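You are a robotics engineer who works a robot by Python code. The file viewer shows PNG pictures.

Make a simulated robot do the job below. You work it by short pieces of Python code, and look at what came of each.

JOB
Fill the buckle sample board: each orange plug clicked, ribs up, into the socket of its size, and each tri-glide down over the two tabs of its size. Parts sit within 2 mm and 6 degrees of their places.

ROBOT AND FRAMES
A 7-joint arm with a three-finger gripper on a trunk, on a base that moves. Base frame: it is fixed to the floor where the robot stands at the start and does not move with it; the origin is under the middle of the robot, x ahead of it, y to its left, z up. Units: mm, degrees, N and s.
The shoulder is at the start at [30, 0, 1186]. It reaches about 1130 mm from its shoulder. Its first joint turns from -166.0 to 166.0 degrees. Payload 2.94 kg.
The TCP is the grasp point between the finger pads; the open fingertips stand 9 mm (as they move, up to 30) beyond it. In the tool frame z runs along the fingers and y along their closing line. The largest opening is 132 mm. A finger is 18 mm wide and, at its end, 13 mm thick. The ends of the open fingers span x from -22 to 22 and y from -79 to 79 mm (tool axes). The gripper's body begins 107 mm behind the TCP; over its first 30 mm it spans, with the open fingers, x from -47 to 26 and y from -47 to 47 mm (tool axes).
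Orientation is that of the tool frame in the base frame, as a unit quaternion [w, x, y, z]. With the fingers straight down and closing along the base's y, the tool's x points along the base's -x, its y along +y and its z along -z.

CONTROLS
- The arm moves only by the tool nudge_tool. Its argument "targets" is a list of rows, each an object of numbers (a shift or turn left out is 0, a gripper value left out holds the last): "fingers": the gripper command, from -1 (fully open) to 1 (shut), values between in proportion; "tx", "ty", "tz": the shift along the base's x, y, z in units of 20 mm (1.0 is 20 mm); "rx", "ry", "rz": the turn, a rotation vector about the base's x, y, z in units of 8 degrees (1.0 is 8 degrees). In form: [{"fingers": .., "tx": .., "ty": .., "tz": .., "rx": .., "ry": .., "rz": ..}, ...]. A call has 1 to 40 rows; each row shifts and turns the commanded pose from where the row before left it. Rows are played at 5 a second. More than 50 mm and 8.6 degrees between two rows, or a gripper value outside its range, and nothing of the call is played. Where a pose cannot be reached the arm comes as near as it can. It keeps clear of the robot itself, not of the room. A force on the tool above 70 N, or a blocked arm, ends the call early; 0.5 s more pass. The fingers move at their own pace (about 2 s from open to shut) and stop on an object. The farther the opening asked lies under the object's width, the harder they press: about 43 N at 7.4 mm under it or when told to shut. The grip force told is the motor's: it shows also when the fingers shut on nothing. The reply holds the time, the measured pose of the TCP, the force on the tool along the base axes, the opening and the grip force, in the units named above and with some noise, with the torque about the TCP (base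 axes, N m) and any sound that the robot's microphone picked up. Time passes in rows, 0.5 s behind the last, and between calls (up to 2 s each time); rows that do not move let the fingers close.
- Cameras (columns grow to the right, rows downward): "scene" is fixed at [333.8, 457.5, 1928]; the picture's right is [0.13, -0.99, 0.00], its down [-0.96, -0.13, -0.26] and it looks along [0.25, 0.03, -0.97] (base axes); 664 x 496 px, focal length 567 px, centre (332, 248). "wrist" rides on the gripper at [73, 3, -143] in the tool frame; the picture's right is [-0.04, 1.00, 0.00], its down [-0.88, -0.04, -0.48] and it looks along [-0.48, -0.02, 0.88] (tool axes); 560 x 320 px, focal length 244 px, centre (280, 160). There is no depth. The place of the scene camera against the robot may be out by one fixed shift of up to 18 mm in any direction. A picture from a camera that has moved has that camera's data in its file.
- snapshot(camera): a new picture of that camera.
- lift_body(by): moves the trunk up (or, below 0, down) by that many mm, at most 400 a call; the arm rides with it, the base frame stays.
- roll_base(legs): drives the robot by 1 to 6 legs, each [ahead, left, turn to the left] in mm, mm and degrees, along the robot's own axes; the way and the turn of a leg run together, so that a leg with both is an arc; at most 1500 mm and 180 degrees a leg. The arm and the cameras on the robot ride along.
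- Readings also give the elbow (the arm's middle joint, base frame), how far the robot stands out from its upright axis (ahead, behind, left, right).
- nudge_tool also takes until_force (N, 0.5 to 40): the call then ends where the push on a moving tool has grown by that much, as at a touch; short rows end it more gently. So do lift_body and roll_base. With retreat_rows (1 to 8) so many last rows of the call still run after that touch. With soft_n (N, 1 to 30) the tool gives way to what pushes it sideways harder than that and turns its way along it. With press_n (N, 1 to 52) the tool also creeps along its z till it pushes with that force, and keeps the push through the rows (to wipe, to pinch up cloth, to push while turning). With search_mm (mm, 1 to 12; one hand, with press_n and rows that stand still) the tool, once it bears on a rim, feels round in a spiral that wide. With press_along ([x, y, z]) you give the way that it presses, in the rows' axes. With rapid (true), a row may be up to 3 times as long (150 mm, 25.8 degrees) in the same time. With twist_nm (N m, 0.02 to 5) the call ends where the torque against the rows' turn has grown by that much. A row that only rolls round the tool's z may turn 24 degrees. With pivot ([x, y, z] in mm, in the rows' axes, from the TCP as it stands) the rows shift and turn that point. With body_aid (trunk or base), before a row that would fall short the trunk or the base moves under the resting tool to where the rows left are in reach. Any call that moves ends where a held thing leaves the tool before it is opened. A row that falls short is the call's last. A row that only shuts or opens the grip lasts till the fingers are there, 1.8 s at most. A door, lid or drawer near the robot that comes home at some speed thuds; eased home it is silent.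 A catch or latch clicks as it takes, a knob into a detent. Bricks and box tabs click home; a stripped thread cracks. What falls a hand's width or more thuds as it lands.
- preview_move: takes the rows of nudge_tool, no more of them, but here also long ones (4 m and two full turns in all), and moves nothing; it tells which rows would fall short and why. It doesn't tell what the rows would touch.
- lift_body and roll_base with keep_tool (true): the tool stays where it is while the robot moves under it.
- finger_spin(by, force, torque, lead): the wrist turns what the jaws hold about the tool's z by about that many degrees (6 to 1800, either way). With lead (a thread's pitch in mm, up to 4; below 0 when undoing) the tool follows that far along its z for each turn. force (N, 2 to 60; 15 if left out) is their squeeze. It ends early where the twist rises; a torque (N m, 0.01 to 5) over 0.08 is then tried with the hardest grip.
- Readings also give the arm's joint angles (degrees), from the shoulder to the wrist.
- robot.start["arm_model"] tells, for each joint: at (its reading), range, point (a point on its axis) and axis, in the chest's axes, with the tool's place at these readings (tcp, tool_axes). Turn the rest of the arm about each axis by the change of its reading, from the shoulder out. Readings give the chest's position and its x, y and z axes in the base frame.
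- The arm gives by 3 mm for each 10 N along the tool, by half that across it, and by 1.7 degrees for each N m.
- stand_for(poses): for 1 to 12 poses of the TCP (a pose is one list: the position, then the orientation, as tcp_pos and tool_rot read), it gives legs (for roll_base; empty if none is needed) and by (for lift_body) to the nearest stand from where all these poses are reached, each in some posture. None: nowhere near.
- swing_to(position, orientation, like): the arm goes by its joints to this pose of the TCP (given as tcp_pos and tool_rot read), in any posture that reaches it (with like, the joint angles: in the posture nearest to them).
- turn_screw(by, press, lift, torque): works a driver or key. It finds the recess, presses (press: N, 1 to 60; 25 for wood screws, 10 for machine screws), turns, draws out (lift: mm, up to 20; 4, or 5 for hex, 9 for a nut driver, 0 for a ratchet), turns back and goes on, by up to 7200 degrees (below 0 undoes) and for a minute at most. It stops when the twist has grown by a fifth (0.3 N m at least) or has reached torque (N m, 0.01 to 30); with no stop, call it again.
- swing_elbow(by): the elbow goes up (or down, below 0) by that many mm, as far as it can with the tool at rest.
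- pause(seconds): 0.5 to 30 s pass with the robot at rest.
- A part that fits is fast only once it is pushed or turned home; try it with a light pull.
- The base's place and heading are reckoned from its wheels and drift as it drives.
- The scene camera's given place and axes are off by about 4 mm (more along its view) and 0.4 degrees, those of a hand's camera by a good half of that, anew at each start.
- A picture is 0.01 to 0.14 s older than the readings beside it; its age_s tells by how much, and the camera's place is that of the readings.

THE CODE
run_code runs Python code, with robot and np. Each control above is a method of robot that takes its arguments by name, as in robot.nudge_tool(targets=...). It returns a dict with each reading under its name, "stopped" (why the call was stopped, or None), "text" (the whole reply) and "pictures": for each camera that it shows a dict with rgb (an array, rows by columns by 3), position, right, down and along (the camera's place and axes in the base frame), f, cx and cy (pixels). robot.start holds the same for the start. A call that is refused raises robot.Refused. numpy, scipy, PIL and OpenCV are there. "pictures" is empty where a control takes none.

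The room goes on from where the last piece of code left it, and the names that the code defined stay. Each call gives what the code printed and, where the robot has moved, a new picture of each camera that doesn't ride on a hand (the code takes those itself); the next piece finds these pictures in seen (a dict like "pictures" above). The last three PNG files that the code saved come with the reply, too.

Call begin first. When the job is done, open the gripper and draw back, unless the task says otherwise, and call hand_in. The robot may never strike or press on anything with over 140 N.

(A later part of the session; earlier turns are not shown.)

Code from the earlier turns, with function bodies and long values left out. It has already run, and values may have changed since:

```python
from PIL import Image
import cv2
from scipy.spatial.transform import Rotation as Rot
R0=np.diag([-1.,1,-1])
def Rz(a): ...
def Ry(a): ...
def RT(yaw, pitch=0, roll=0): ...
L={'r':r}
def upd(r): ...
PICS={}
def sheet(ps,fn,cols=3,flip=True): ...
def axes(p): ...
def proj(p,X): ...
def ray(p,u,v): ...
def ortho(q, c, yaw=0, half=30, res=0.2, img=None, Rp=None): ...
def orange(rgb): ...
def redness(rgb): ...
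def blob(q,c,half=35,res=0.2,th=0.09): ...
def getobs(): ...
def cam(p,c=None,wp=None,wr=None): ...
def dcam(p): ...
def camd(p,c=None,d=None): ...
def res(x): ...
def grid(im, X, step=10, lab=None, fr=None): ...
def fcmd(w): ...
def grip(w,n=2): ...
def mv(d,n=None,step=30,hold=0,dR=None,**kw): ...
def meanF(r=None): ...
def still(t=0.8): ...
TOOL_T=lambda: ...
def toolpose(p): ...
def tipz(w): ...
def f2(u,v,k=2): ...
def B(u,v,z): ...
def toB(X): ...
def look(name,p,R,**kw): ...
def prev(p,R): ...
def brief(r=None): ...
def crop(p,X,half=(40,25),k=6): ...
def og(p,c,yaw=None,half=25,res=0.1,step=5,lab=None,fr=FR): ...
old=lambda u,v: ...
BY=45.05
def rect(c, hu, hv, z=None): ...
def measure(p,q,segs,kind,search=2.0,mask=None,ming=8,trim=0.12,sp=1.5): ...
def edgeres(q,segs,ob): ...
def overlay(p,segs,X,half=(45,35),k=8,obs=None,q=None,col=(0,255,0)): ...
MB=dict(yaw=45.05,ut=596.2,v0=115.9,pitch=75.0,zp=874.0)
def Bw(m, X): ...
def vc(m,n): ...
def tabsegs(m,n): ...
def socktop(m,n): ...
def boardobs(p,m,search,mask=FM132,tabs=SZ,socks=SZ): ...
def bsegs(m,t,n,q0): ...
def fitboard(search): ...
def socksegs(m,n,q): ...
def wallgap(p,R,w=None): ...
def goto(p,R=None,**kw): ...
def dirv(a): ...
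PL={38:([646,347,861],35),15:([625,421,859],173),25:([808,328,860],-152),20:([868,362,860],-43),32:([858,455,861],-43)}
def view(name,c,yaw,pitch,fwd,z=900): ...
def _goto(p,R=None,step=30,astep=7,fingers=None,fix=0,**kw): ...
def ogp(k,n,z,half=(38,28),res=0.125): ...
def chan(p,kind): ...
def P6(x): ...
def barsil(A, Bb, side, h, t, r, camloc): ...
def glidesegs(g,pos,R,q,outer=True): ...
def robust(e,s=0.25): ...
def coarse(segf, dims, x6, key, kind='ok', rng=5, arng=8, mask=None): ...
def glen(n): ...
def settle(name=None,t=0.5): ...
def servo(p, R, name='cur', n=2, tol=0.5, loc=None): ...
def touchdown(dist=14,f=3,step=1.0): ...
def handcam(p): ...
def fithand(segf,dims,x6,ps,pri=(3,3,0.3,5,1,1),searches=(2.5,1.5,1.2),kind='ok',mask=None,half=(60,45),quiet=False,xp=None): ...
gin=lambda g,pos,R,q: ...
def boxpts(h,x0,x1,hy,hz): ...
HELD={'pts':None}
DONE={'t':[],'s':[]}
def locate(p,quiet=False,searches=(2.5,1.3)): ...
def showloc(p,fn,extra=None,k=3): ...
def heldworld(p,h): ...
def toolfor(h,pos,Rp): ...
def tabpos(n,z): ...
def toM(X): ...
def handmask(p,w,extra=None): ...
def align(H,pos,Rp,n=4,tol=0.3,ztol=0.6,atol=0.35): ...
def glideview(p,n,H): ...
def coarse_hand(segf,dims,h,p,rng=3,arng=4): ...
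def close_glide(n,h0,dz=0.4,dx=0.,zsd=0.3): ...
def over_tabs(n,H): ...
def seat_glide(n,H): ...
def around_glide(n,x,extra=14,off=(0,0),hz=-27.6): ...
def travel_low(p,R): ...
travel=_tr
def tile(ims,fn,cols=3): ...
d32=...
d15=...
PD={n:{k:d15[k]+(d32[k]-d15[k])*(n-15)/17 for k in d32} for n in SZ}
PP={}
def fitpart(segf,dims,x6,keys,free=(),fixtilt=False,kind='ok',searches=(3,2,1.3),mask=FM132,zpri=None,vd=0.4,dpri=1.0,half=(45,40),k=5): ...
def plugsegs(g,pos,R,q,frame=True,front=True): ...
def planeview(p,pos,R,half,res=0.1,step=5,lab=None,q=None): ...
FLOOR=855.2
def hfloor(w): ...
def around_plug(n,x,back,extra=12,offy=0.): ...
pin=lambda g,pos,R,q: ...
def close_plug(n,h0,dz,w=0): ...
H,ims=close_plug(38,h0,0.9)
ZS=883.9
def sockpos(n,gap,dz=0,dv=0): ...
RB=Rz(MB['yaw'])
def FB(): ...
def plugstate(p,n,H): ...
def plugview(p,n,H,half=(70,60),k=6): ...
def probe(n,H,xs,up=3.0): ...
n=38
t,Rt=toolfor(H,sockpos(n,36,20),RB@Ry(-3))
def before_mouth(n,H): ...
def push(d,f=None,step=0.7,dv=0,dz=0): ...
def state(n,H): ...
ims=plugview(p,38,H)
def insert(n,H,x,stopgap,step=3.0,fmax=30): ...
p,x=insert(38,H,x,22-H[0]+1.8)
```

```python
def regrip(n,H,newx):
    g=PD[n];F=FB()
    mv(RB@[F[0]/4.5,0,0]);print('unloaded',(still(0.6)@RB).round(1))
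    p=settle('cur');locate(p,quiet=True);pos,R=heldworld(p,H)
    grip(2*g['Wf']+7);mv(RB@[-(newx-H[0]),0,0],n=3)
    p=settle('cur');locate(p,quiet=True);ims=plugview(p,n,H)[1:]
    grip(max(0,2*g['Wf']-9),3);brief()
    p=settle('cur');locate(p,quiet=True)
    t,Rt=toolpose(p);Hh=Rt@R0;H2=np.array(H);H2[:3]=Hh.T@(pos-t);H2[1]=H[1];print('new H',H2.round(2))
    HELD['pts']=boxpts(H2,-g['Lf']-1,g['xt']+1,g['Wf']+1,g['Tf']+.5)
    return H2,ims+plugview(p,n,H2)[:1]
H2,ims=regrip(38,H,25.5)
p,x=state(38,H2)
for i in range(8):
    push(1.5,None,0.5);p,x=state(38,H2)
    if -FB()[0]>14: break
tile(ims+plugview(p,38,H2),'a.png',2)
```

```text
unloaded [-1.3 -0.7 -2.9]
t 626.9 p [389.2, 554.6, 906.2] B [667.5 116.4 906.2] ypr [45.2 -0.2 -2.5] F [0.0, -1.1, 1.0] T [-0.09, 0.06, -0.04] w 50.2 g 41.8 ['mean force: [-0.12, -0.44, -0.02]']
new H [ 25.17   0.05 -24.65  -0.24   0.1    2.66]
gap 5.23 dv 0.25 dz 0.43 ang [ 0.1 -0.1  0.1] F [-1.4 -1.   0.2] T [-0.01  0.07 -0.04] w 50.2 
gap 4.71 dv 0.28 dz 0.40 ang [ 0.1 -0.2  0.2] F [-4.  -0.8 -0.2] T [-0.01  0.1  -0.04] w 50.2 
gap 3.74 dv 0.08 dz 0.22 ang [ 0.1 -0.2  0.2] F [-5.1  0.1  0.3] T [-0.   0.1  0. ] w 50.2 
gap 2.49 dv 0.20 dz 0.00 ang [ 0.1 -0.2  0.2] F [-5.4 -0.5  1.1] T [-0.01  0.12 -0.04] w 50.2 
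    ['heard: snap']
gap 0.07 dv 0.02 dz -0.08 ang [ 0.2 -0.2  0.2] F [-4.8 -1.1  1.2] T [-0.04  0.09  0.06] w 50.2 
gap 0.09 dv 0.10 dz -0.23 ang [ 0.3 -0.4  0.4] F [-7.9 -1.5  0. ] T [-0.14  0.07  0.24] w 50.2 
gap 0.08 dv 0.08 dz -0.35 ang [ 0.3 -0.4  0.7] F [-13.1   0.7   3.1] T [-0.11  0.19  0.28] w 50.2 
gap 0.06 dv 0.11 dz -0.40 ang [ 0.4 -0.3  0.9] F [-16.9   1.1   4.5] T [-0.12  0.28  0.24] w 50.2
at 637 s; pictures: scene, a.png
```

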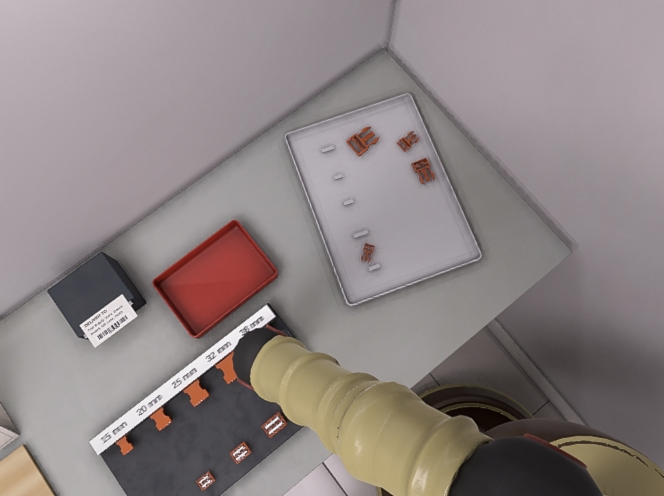

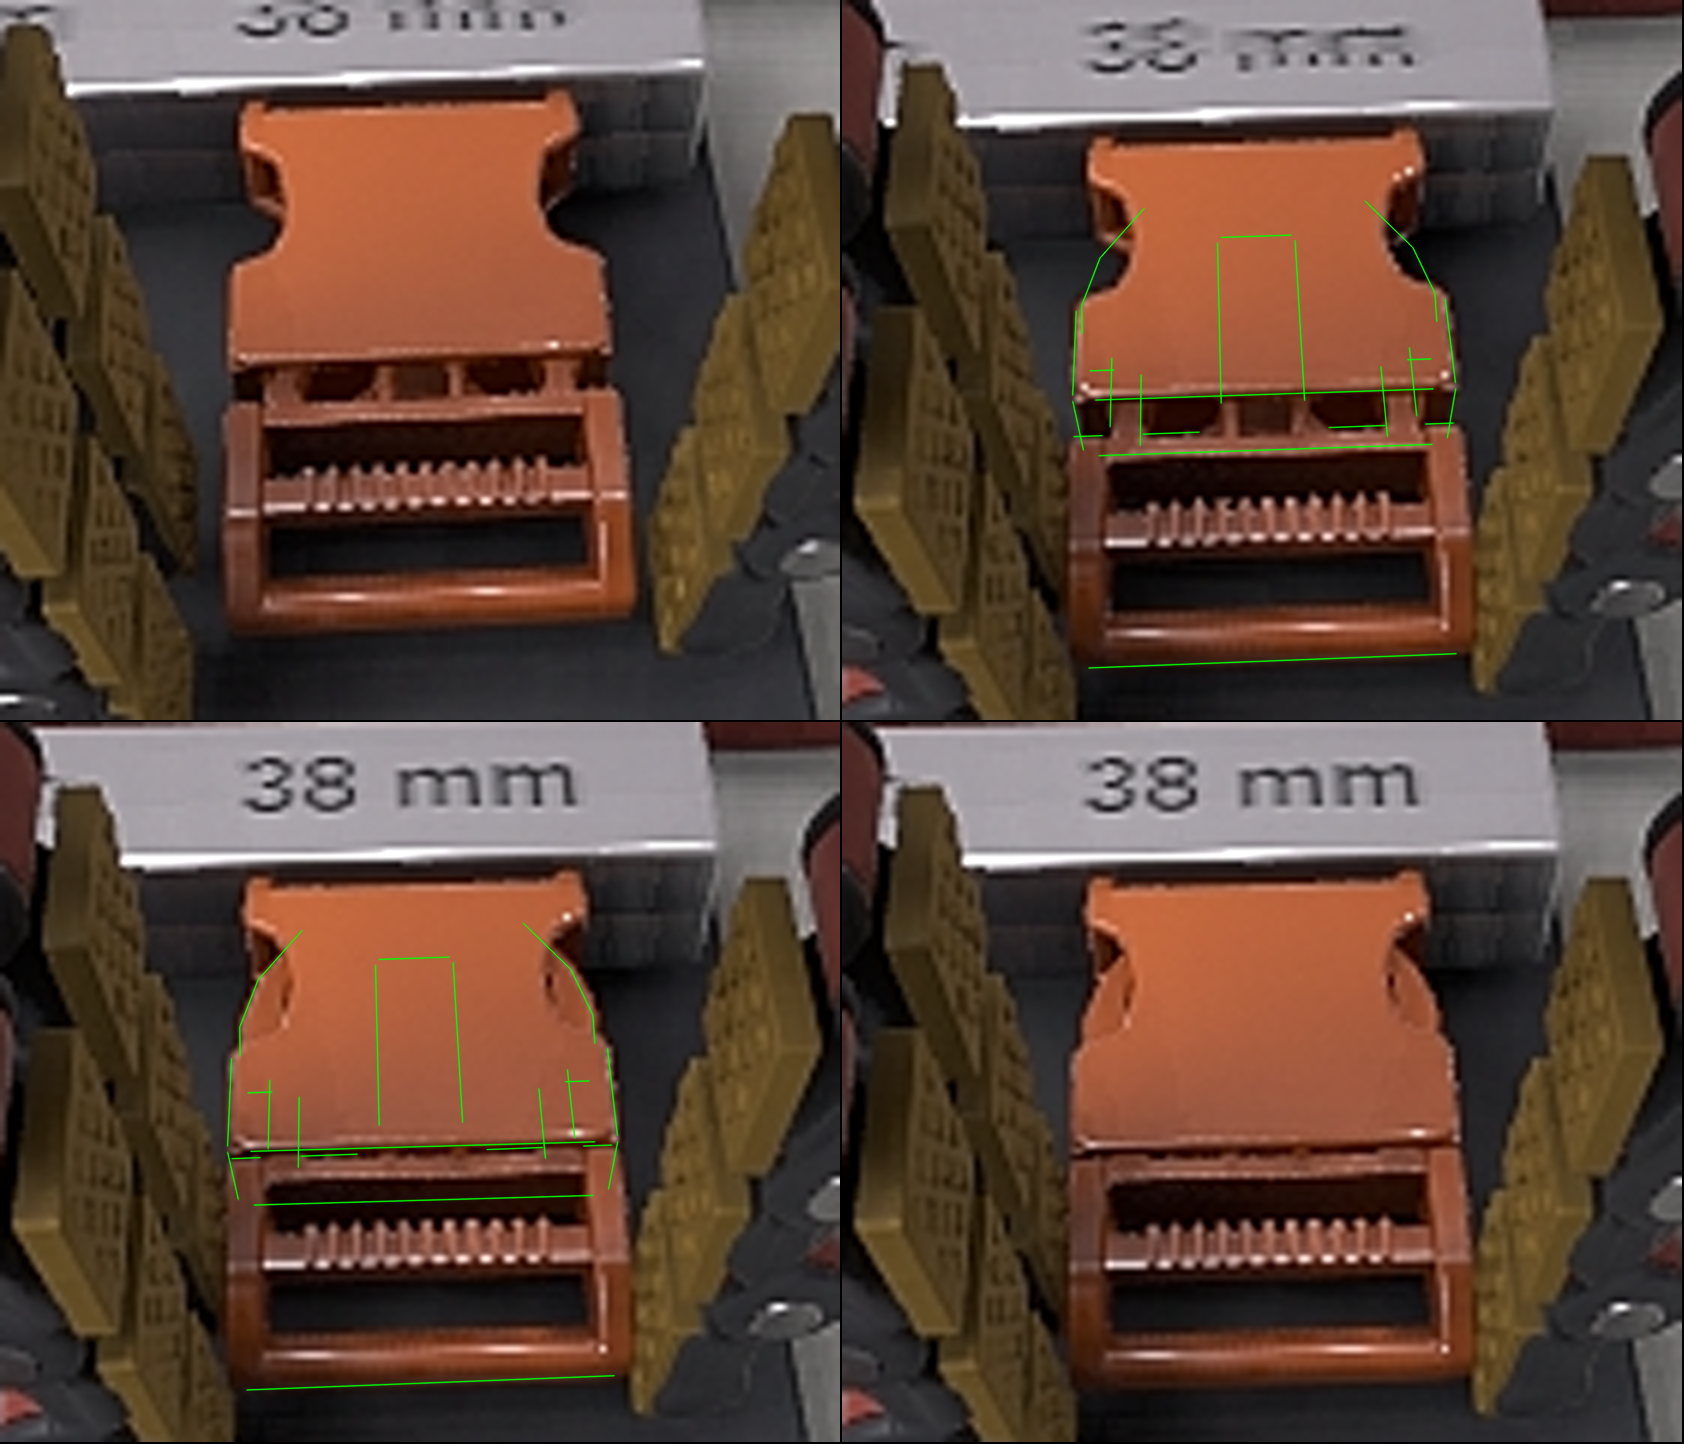

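```python
def pulltest(n,H,lim=8):
    F=FB();push(min(0,F[0]/3.0),None,1.0);p,x=state(n,H)
    for i in range(6):
        push(-1.3,None,0.7);p,x=state(n,H)
        if FB()[0]>lim or -x[0]>2.5: break
    F=FB();ok=F[0]>lim-1 and -x[0]<2.0
    push(F[0]/3.0,None,1.0);p,x=state(n,H)
    print('holds',ok);return ok
def leave(n):
    g=PD[n];grip(2*g['Wf']+12);HELD['pts']=None;DONE['s'].append(n)
    mv(RB@[-2,0,30],n=5)
    grip(100)
    p=look('S%d'%n,B(MB['us%d'%n]+50,vc(MB,n),935),RT(BY));locate(p,quiet=True);q=camd(p)
    c=sockpos(n,-8)
    return [overlay(p,plugsegs(g,sockpos(n,0),RB,q),c,(60,65),6),overlay(p,[],c,(60,65),6)]
if pulltest(38,H2): tile(leave(38),'a.png',2)
```

```text
gap 0.08 dv 0.11 dz -0.30 ang [ 0.3 -0.4  0.6] F [-4.6 -0.8  1.2] T [-0.15  0.23  0.3 ] w 50.2 
gap 0.10 dv 0.10 dz -0.33 ang [ 0.3 -0.3  0.2] F [ 1.  -3.2  0.1] T [-0.23  0.09  0.29] w 50.2 
gap 0.11 dv 0.09 dz -0.13 ang [ 0.3 -0.3 -0.1] F [ 3.1 -2.8 -0.3] T [-0.23  0.06  0.24] w 50.2 
gap 0.16 dv 0.06 dz -0.02 ang [ 0.2 -0.3 -0.3] F [ 7.9 -3.4  0.1] T [-0.24 -0.03  0.23] w 50.2 
gap 0.20 dv 0.04 dz 0.19 ang [ 0.2 -0.3 -0.5] F [10.9 -3.6 -0.9] T [-0.25 -0.03  0.13] w 50.2 
gap 0.18 dv 0.03 dz 0.34 ang [ 0.2 -0.4 -0.3] F [ 0.9 -2.7  0.2] T [-0.23 -0.17  0.2 ] w 50.2 
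holds True
at 651 s; pictures: scene, a.png
```

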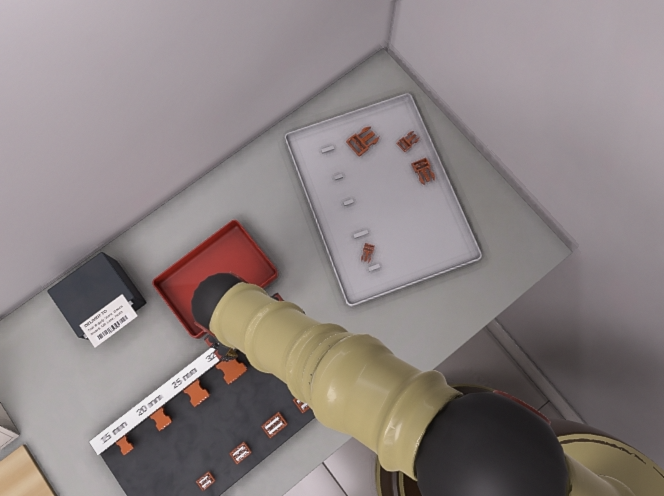

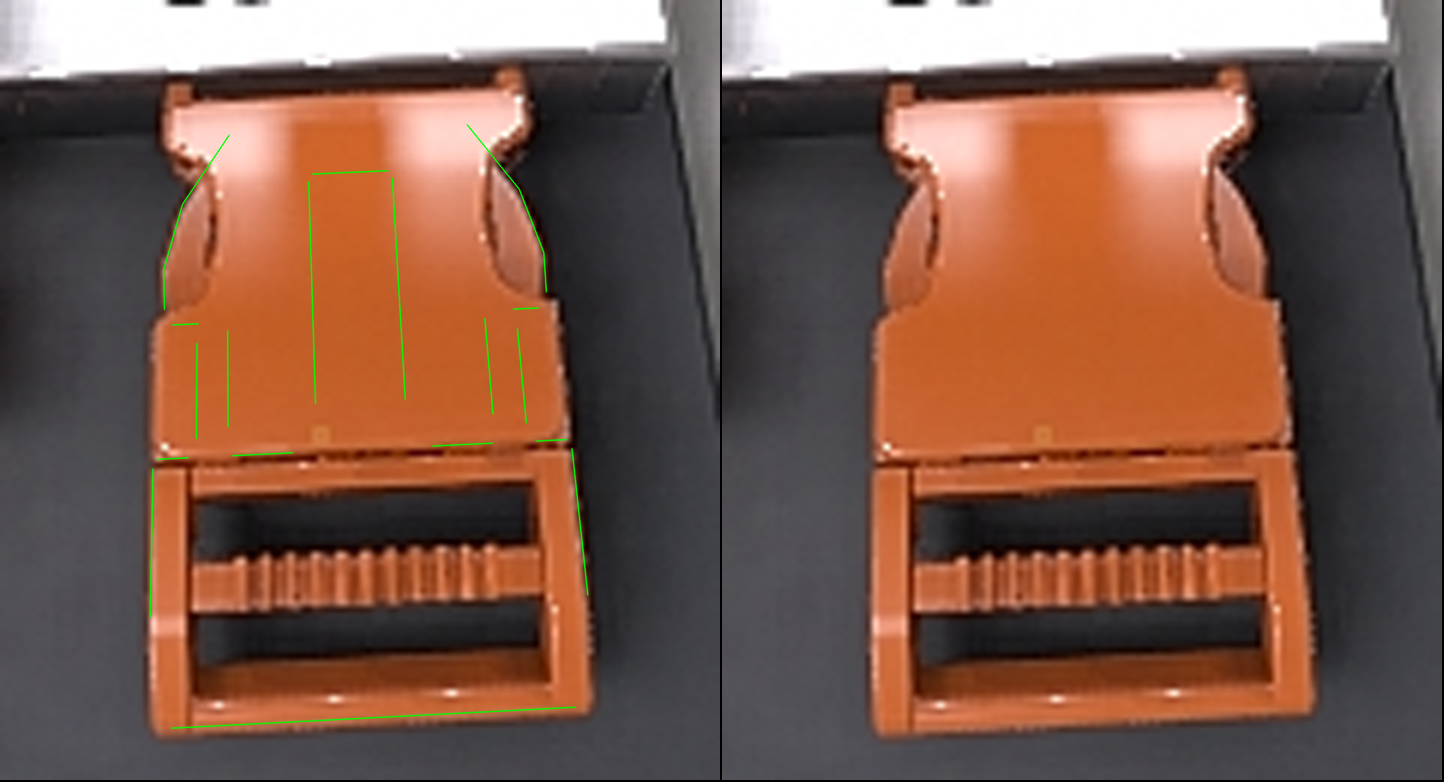

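```python
travel([830,440,935],RT(0),z=955);grip(132)
look('T2',[850,420,925],RT(-10));look('T3',[850,420,925],RT(-44))
for n in (25,20,15):
    PD[n]={k:d15[k]+(PD[32][k]-d15[k])*(n-15)/17 for k in d32}
    PD[n].update(Ta=2.35+(3.6-2.35)*(n-15)/17,Tf=3.4+(5.2-3.4)*(n-15)/17);PD[n].update(Tt=PD[n]['Ta']-.1,Tc=PD[n]['Ta']-.3)
fr2=['Lf','Wf','ao','ai','xb','bo','ym','xt','yt','tw','xc'];ims=[]
for n,keys in ((25,['P25a','T2','T3','T1','P20a']),(20,['P20a','T2','T3','T1'])):
    c,yaw=PL[n];x=np.r_[np.array(c[:2])+dirv(yaw)[:2]*-2,FLOOR+PD[n]['Tf'],yaw,0,2.5]
    x=coarse(plugsegs,PD[n],x,'T3',rng=5,arng=8)
    PP[n],PD[n],i1=fitpart(plugsegs,PD[n],x,keys,free=fr2,searches=(2.5,2,1.3),dpri=0.5,kind='rn',zpri=(FLOOR+PD[n]['Tf'],0.4),half=(50,45),k=6);ims+=i1[:3]
tile(ims,'b.png',3)
def footprints(p,c,items,half=90,res=0.2):
    im,X=ortho(camd(p),c,0,half,res);im=grid(im,X,20).copy()
    for t,yaw,w in items:
        for x0,x1,sg in ((4,22,1),(-22,-4,1),(-9,9,-1)):
            P=np.array([(x0,sg*w/2,0),(x1,sg*w/2,0),(x1,sg*(w/2+14),0),(x0,sg*(w/2+14),0)])@Rz(yaw).T+t
            cv2.polylines(im,[np.round(np.stack([(X[0,0,1]-P[:,1])/res,(X[0,0,0]-P[:,0])/res],1)).astype(np.int32)],True,(0,0,255),1)
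    return im
def tfor(n,back): return np.r_[PP[n][:2],0]-dirv(PP[n][3])*back
Image.fromarray(footprints(PICS['T2'],[840,420,860],[(tfor(32,23.5),PP[32][3],52),(tfor(20,23),PP[20][3],35),(tfor(25,10),PP[25][3]+180,42)],(90,150),0.25)).save('a.png')
```

```text
pose [ 810.79  328.27  859.55 -149.78   -0.37    3.35] sd [0.21 0.27 0.32 0.17 0.41 0.23] {'Lf': 21.43, 'Wf': 16.43, 'ao': 12.94, 'ai': 10.94, 'xb': 13.47, 'bo': 15.78, 'ym': 14.77, 'xt': 30.61, 'yt': 10.75, 'tw': 3.56, 'xc': 26.86} n 440 rms 0.75
pose [868.31 364.83 859.07 -41.91  -0.66   1.97] sd [0.29 0.27 0.37 0.13 0.41 0.66] {'Lf': 18.65, 'Wf': 13.05, 'ao': 10.54, 'ai': 8.67, 'xb': 11.85, 'bo': 12.63, 'ym': 11.51, 'xt': 26.76, 'yt': 8.65, 'tw': 2.96, 'xc': 22.87} n 246 rms 0.87
at 662 s; pictures: scene, b.png, a.png
```

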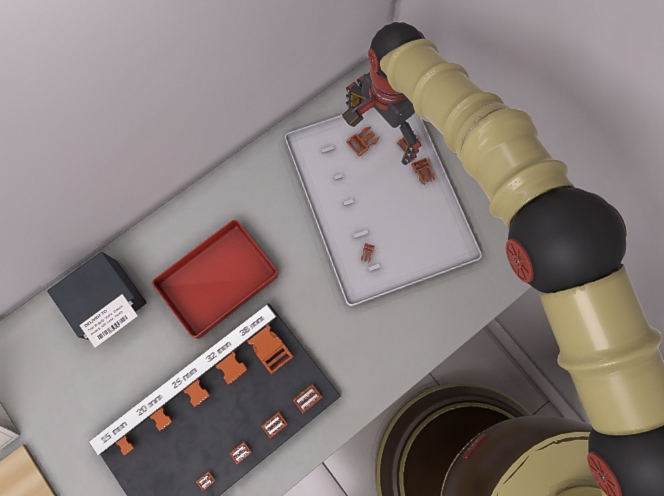

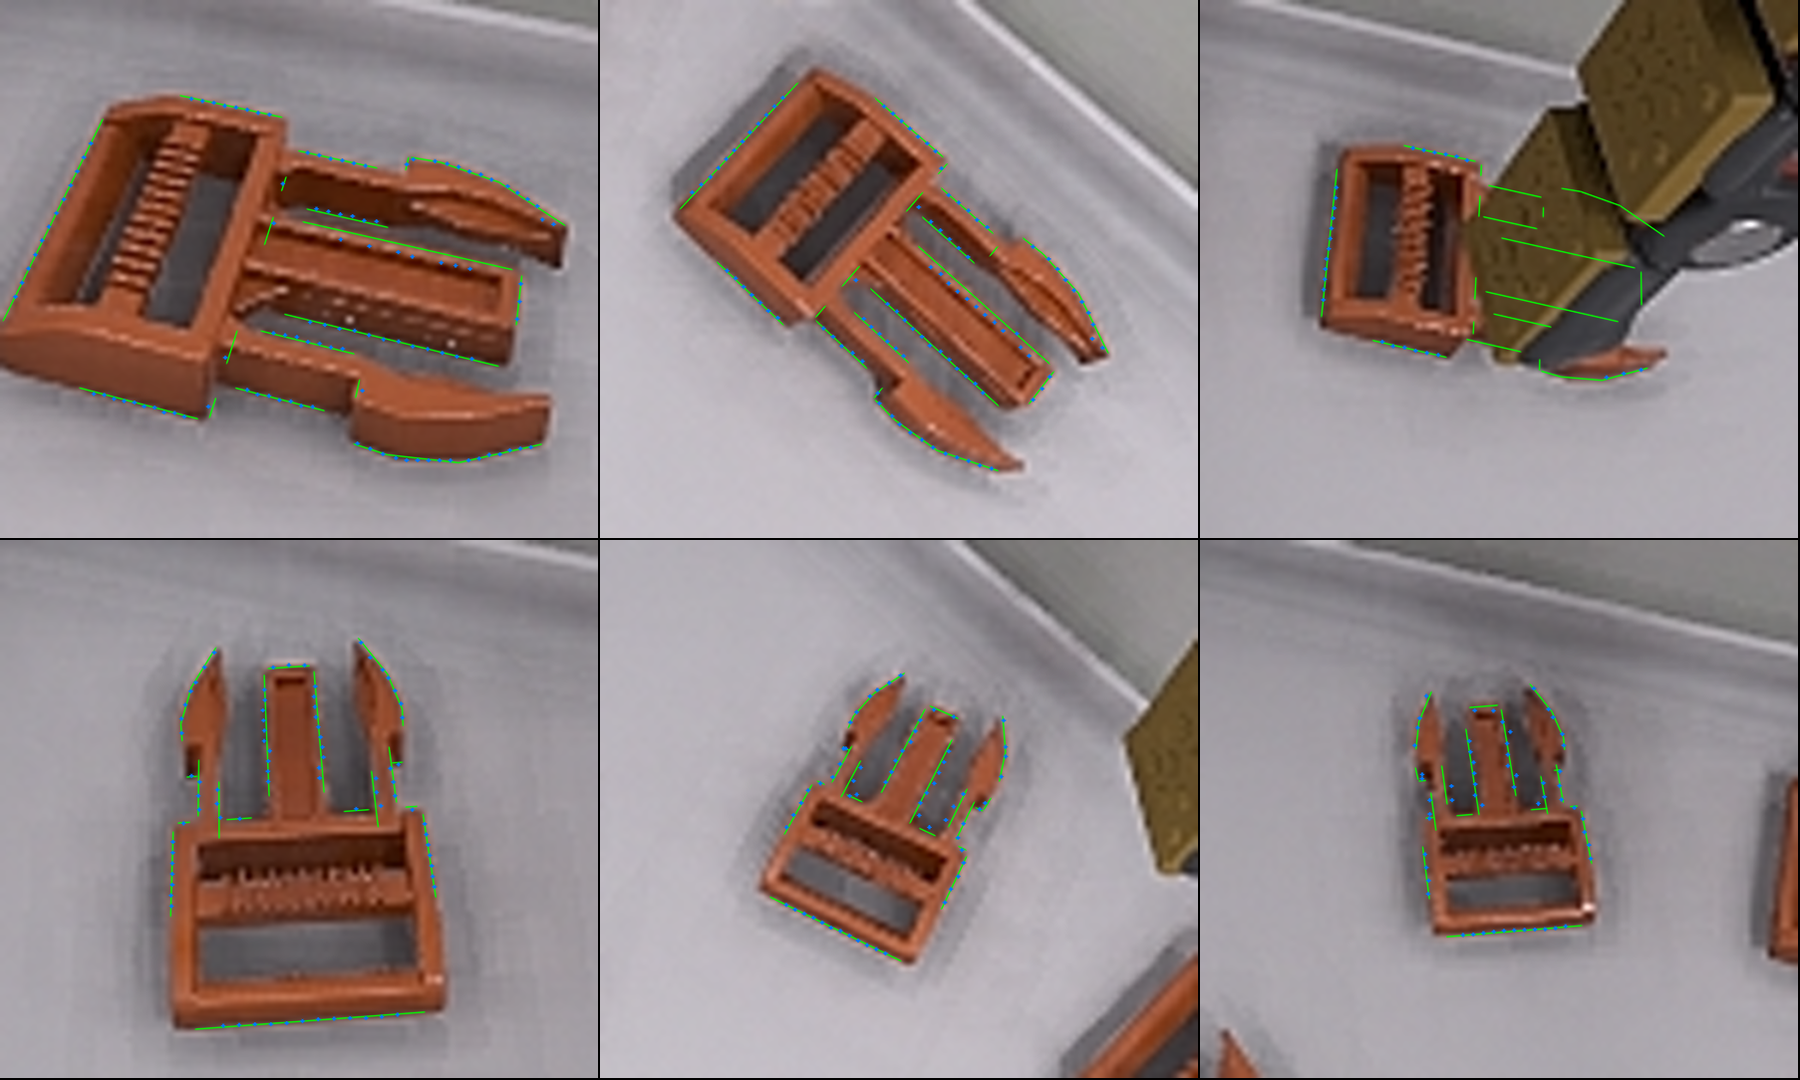

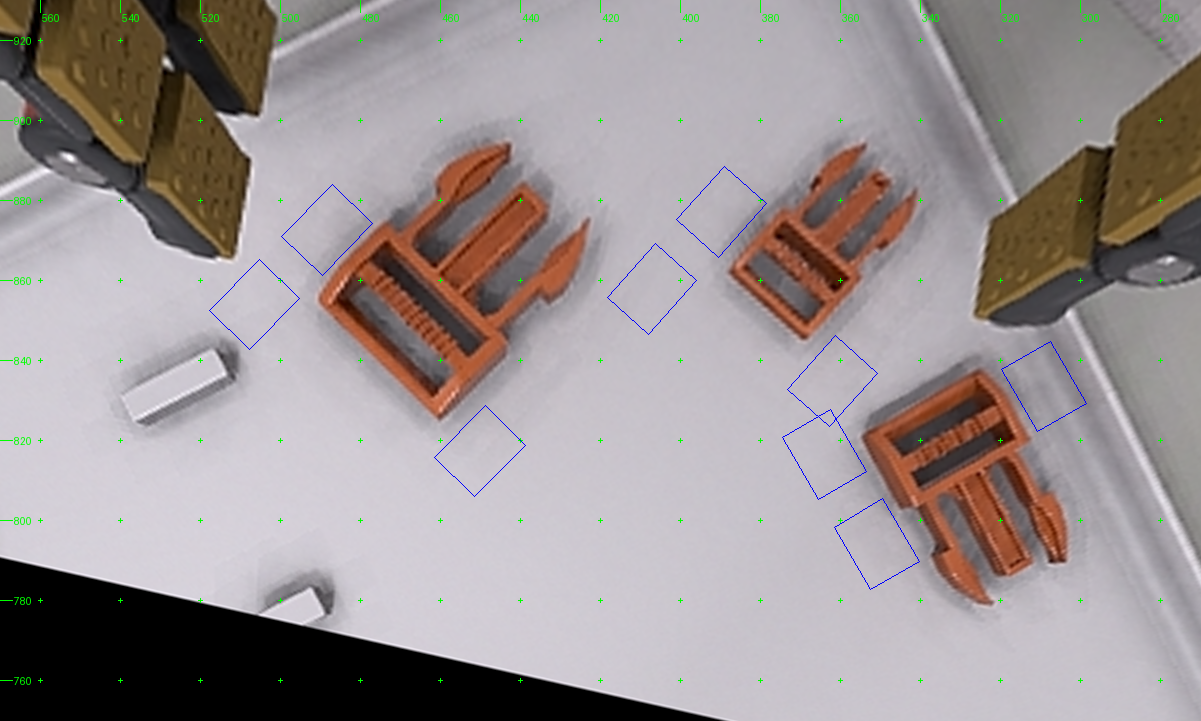

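```python
PP[32][:2]=[857.5,457.5]
_tr=travel;travel=travel_low
h0,im=around_plug(32,PP[32],23.5,10);travel=_tr
assert L['r']['tcp_pos'][2]<886
H,ims=close_plug(32,h0,0.7);tile([im]+ims,'a.png',2)
```

```text
hand [ 23.54   0.93 -45.29  -0.08  -0.01   2.46] sd [0.14 0.05 0.22 0.18 0.1  0.1 ] n 94 rms 0.94
t 673.7 p [839.9, 474.1, 883.0] B [ 928.9 -259.5  883. ] ypr [-44.3   0.    0. ] F [-0.9, -0.2, 0.0] T [0.02, -0.01, -0.02] w 51.4 g 0.1 ['mean force: [0.45, -0.35, 0.19]']
touch True [840.52 474.17 884.1 ]
hand [ 24.01  -0.09 -23.44  -0.03  -0.01   2.47] sd [0.12 0.05 0.16 0.17 0.1  0.09] n 101 rms 0.87
hand [ 24.39  -0.21 -24.07   0.33  -0.02   2.43] sd [0.08 0.08 0.1  0.24 0.1  0.09] n 170 rms 0.88
t 676.2 p [840.6, 472.5, 883.4] B [ 928.3 -261.1  883.4] ypr [-44.3   0.    0. ] F [-0.5, -0.4, 0.8] T [0.0, 0.04, -0.03] w 41.9 g 36.7 ['mean force: [-0.2, 0.02, 0.49]']
hand [ 23.1   -0.27 -24.07   0.99  -0.02   2.47] sd [0.07 0.08 0.05 0.26 0.1  0.09] n 84 rms 1.00
t 678.7 p [841.7, 472.5, 909.5] B [ 929.1 -261.9  909.5] ypr [-44.3   0.    0. ] F [-0.1, 0.9, 0.7] T [-0.01, 0.01, 0.02] w 41.9 g 37.5 ['mean force: [-0.17, -0.06, -0.11]']
hand [ 23.01   0.14 -24.08  -0.28  -0.02   2.51] sd [0.08 0.08 0.05 0.26 0.1  0.09] n 170 rms 0.94
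hand [ 23.34  -0.2  -22.31   0.34  -0.27   3.32] sd [0.29 0.09 0.48 0.27 0.47 0.4 ] n 170 rms 0.81
hand [ 22.85   0.16 -23.62  -0.33   0.01   3.28] sd [0.29 0.08 0.52 0.26 0.51 0.46] n 85 rms 0.93
at 679 s; pictures: scene, a.png
```

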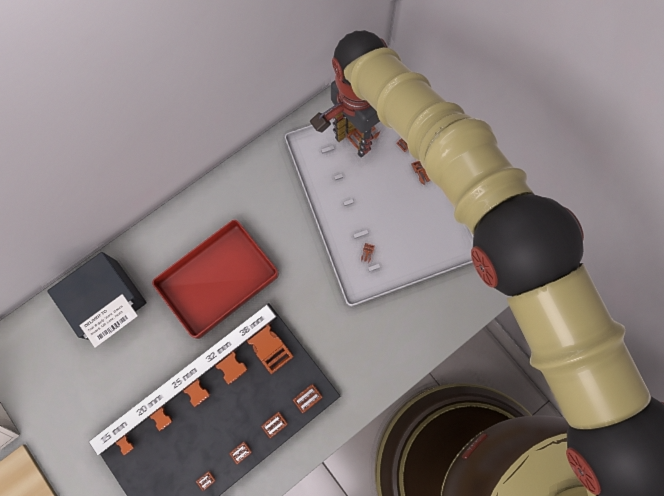

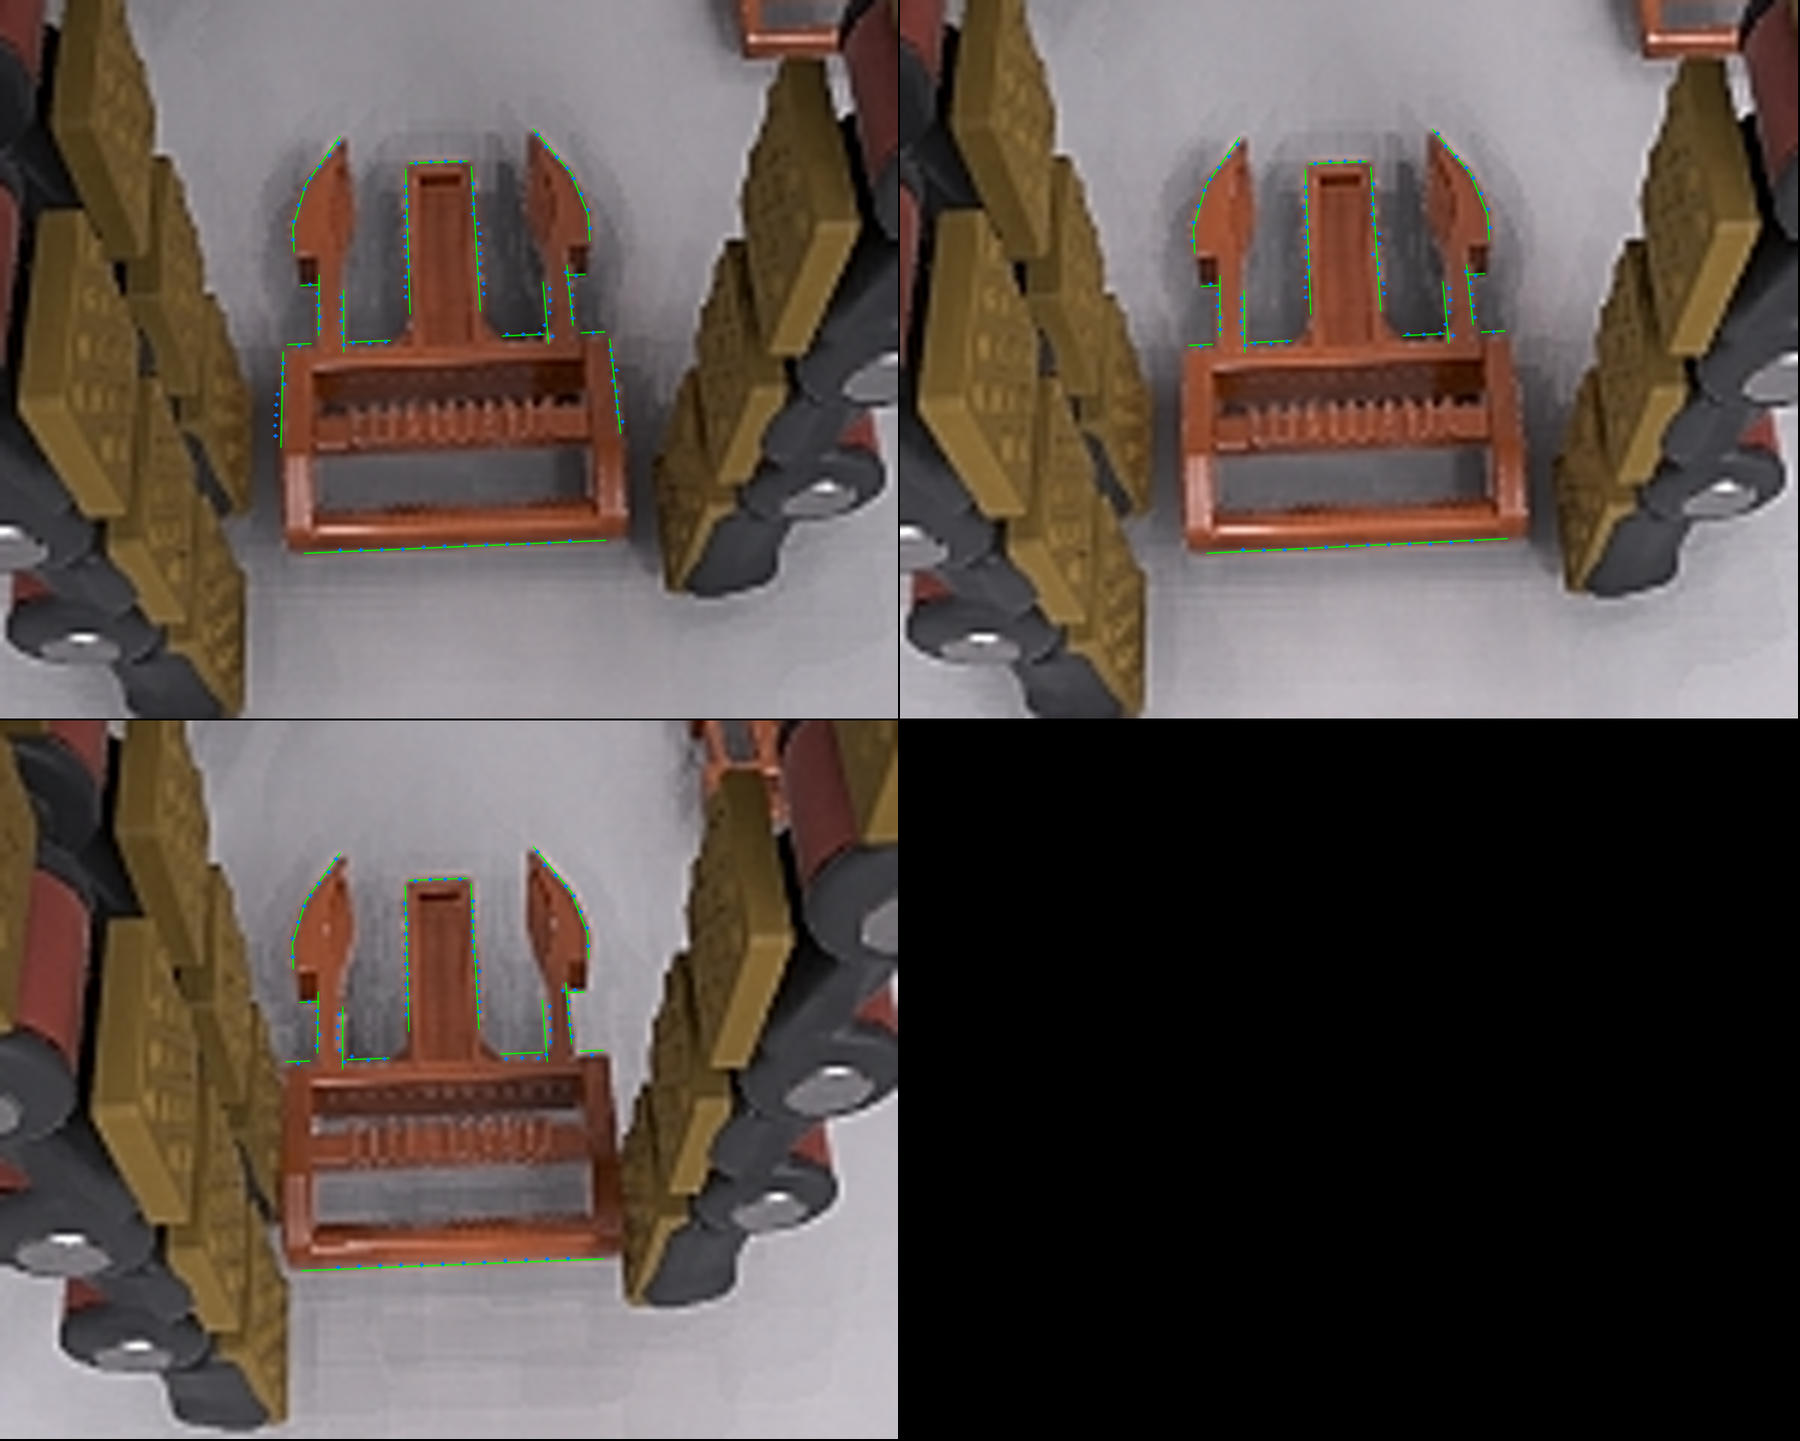

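```python
def carry_probe(n,H):
    g=PD[n];xs=[g['xt']-4.5,max(22-H[0]+5,g['xt']*0.3)]
    mv([0,0,45],step=20)
    t,Rt=toolfor(H,sockpos(n,xs[0],20),RB@Ry(-3))
    travel(t,Rt,z=955)
    p=settle('cur');locate(p);print(plugstate(p,n,H))
    E,p=probe(n,H,xs)
    off=E[:,2]+g['Ta']+0.2   # how much higher the underside is than thought
    sl=(off[0]-off[1])/(E[0,0]-E[1,0]);print('offsets',off.round(2),'slope deg %.2f'%np.degrees(sl))
    H=np.array(H);sl*=0.7
    H[5]-=np.degrees(sl);H[2]+=off.mean()-sl*E[:,0].mean()
    H,im=fithand(pin,g,H,PICS['up%d'%n],pri=(3,3,.01,5,.01,.01),kind='rn')
    return H
H=carry_probe(32,H)
p=before_mouth(32,H);ims=plugview(p,32,H)
push(8.5,3);p,x=state(32,H)
tile(ims+plugview(p,32,H),'a.png',2)
```

```text
loc [ 0.16  0.79 -0.29 -0.02  0.03  0.03] sd [0.14 0.11 0.09] n 260 rms 0.47
(array([-30.4372,  -2.0332,  20.2203]), array([ 0.1571,  0.0898, -2.9533]))
 err [-1.07  0.14  1.12] ang [ 0.1  -0.25 -0.14] d [0.39 0.34 0.22] F [-0.15  0.07  0.25]
 err [ 0.26  0.34 -0.42] ang [ 0.08 -0.24 -0.15] d [0.9  0.07 0.28] F [-0.26 -0.07  0.25]
probe 31.5 True F [-0.1  0.2  2. ] edge in plug frame [31.36  0.54 -4.5 ] expected z -3.6
 err [-1.28 -0.22 -0.76] ang [ 0.05 -0.19 -0.16] d [ 0.98  0.05 -0.06] F [-0.06  0.2  -0.53]
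 err [-0.19 -0.28  0.29] ang [ 0.02 -0.23 -0.17] d [0.24 0.52 0.88] F [-0.09  0.3   0.  ]
probe 10.799999999999999 True F [0.4 0.1 1.8] edge in plug frame [11.17 -0.17 -4.44] expected z -3.6
offsets [-0.7  -0.64] slope deg -0.17
hand [ 23.44   0.12 -24.7   -0.22  -0.02   2.63] sd [0.07 0.08 0.01 0.26 0.01 0.01] n 85 rms 0.95
 err [1.03 0.79 0.04] ang [-0.16  0.12  0.12] d [ 0.42  0.12 -0.18] F [-0.31  0.06  0.02]
 err [ 0.42  0.28 -0.5 ] ang [-0.11  0.14  0.14] d [0.65 0.02 0.16] F [-0.21 -0.13 -0.28]
 err [0.13 0.03 0.37] ang [-0.14  0.16  0.13] d [ 0.63 -1.19  0.25] F [-0.19 -0.5  -0.19]
 err [0.09 0.02 0.4 ] ang [-0.14  0.16  0.13] d [ 0.59 -1.23  0.22] F [-0.23 -0.14 -0.3 ]
 err [-1.    0.31 -0.11] ang [-0.15  0.13  0.13] d [ 0.48  0.19 -0.04] F [ 0.21  0.1  -0.19]
 err [ 0.01  0.22 -0.27] ang [-0.16  0.09  0.13] d [0.55 0.33 0.09] F [-0.56 -0.26  0.28]
gap 30.85 dv 0.55 dz 0.44 ang [-0.1  0.1 -0.2] F [-0.   0.3 -0.2] T [-0.03  0.03  0.  ] w 41.9
at 710 s; pictures: scene, a.png
```

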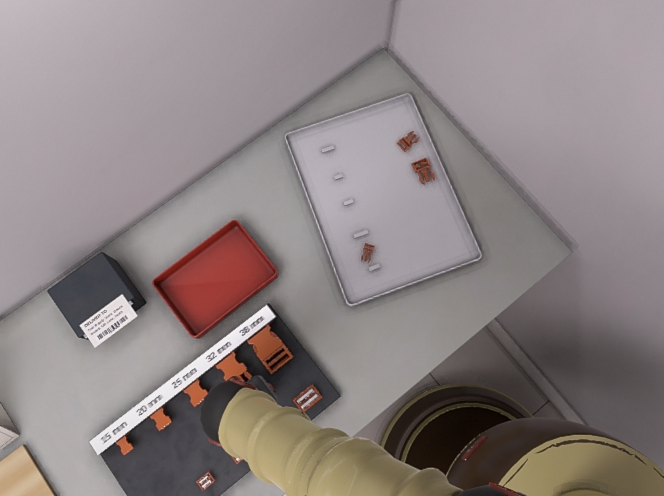

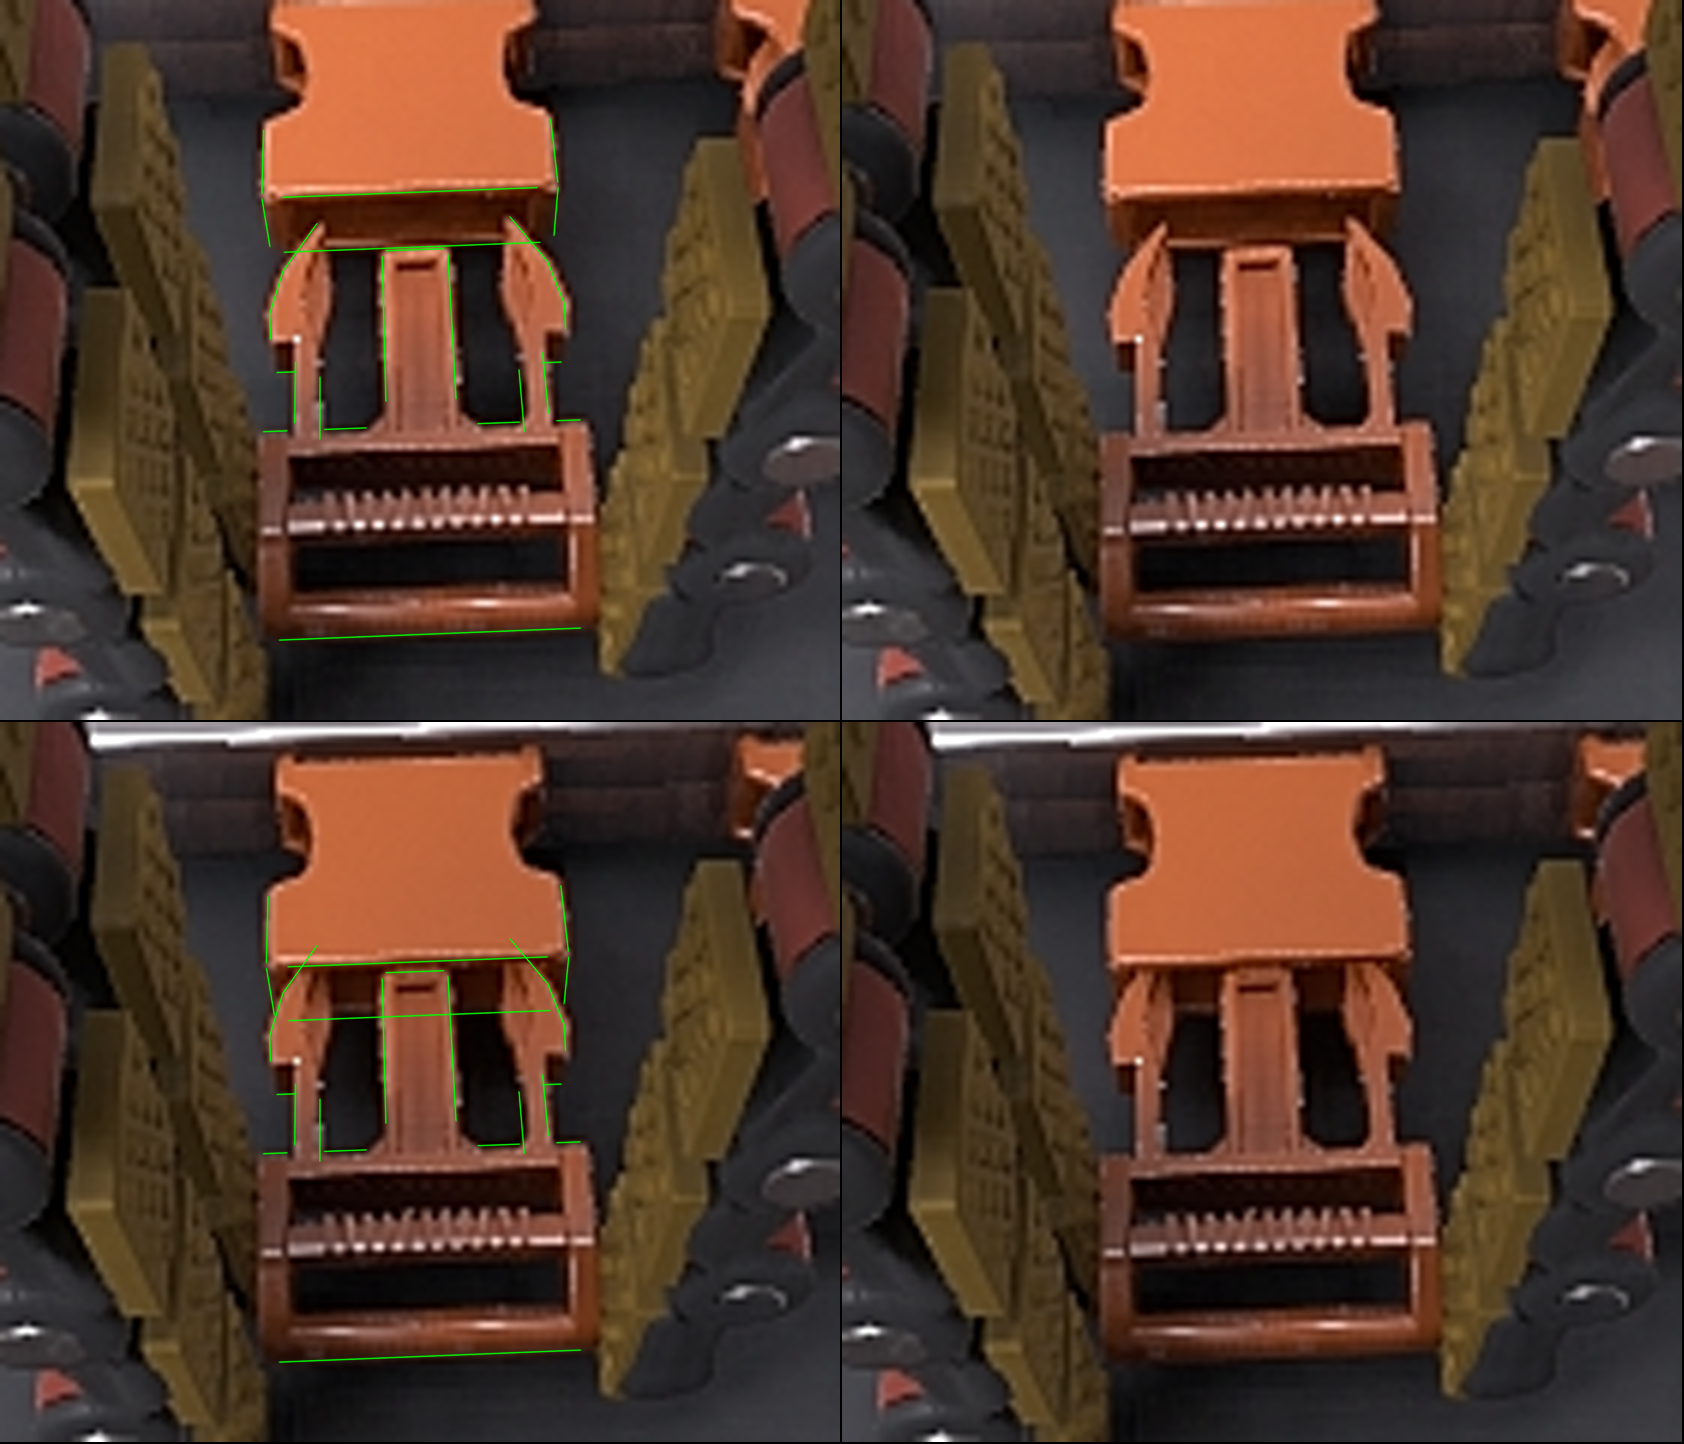

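```python
HEARD=[]
_upd=upd
def upd(r):
    for l in r['text'].split('\n'):
        if l.startswith('heard'): HEARD.append((r.get('clock'),l));print('   >>',l)
    return _upd(r)
def home(n,H,flim=12):
    k=len(HEARD)
    for i in range(10):
        push(1.3,None,0.5);p,x=state(n,H)
        if (len(HEARD)>k and -FB()[0]>4) or -FB()[0]>flim: break
    return p,x,len(HEARD)>k
p,x=insert(32,H,x,3.5,fmax=20)
if -x[0]<4.5:
    p,x,ok=home(32,H)
tile(plugview(p,32,H),'a.png',2)
```

```text
gap 28.34 dv -0.25 dz -0.37 ang [-0.1  0.2 -0. ] F [-1.7  0.5 -0.3] T [0.03 0.04 0.04] w 41.9 
gap 24.90 dv -0.08 dz -0.50 ang [-0.1  0.2  0. ] F [-3.2  0.4 -0.1] T [0.02 0.09 0.03] w 41.9 
gap 23.49 dv -0.12 dz -0.41 ang [-0.1  0.1  0.1] F [-4.7  0.6 -0.3] T [0.01 0.13 0.  ] w 41.9 
gap 21.86 dv -0.34 dz -0.46 ang [-0.   0.1  0.3] F [-7.3  1.4 -0. ] T [0.05 0.15 0.09] w 41.9 
gap 16.44 dv 0.20 dz 0.16 ang [-0.1  0.1  0. ] F [-2.  -0.6 -1.4] T [-0.03  0.08 -0.01] w 41.9 
gap 14.16 dv 0.10 dz 0.44 ang [-0.   0.1  0.1] F [-4.2  1.  -0.4] T [0.01 0.2  0.01] w 41.9 
gap 11.03 dv 0.14 dz 0.59 ang [-0.   0.   0.1] F [-4.8 -0.  -1.1] T [-0.01  0.14  0.01] w 41.9 
gap 8.31 dv 0.14 dz 0.51 ang [-0.   0.   0.1] F [-4.4  0.1 -1.1] T [-0.01  0.17  0.02] w 41.9 
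gap 5.14 dv 0.14 dz 0.41 ang [-0.1  0.  -0. ] F [-4.  -0.1 -0.7] T [ 0.02  0.09 -0.02] w 41.9 
gap 3.34 dv 0.16 dz 0.01 ang [-0.   0.1  0. ] F [-4.7  0.   0.5] T [-0.03  0.08  0.01] w 41.9 
gap 2.23 dv 0.46 dz -0.10 ang [-0.1  0.1 -0. ] F [-4.  -1.  -0.3] T [-0.04  0.12 -0.06] w 41.9 
   >> heard: snap
gap 0.06 dv 0.12 dz -0.01 ang [-0.   0.1 -0.1] F [-2.5 -1.9 -0.9] T [0.01 0.08 0.03] w 41.9 
gap 0.02 dv 0.26 dz -0.24 ang [0.  0.1 0. ] F [-4.9 -0.3 -1.2] T [-0.04  0.13  0.08] w 41.9
at 729 s; pictures: scene, a.png
```

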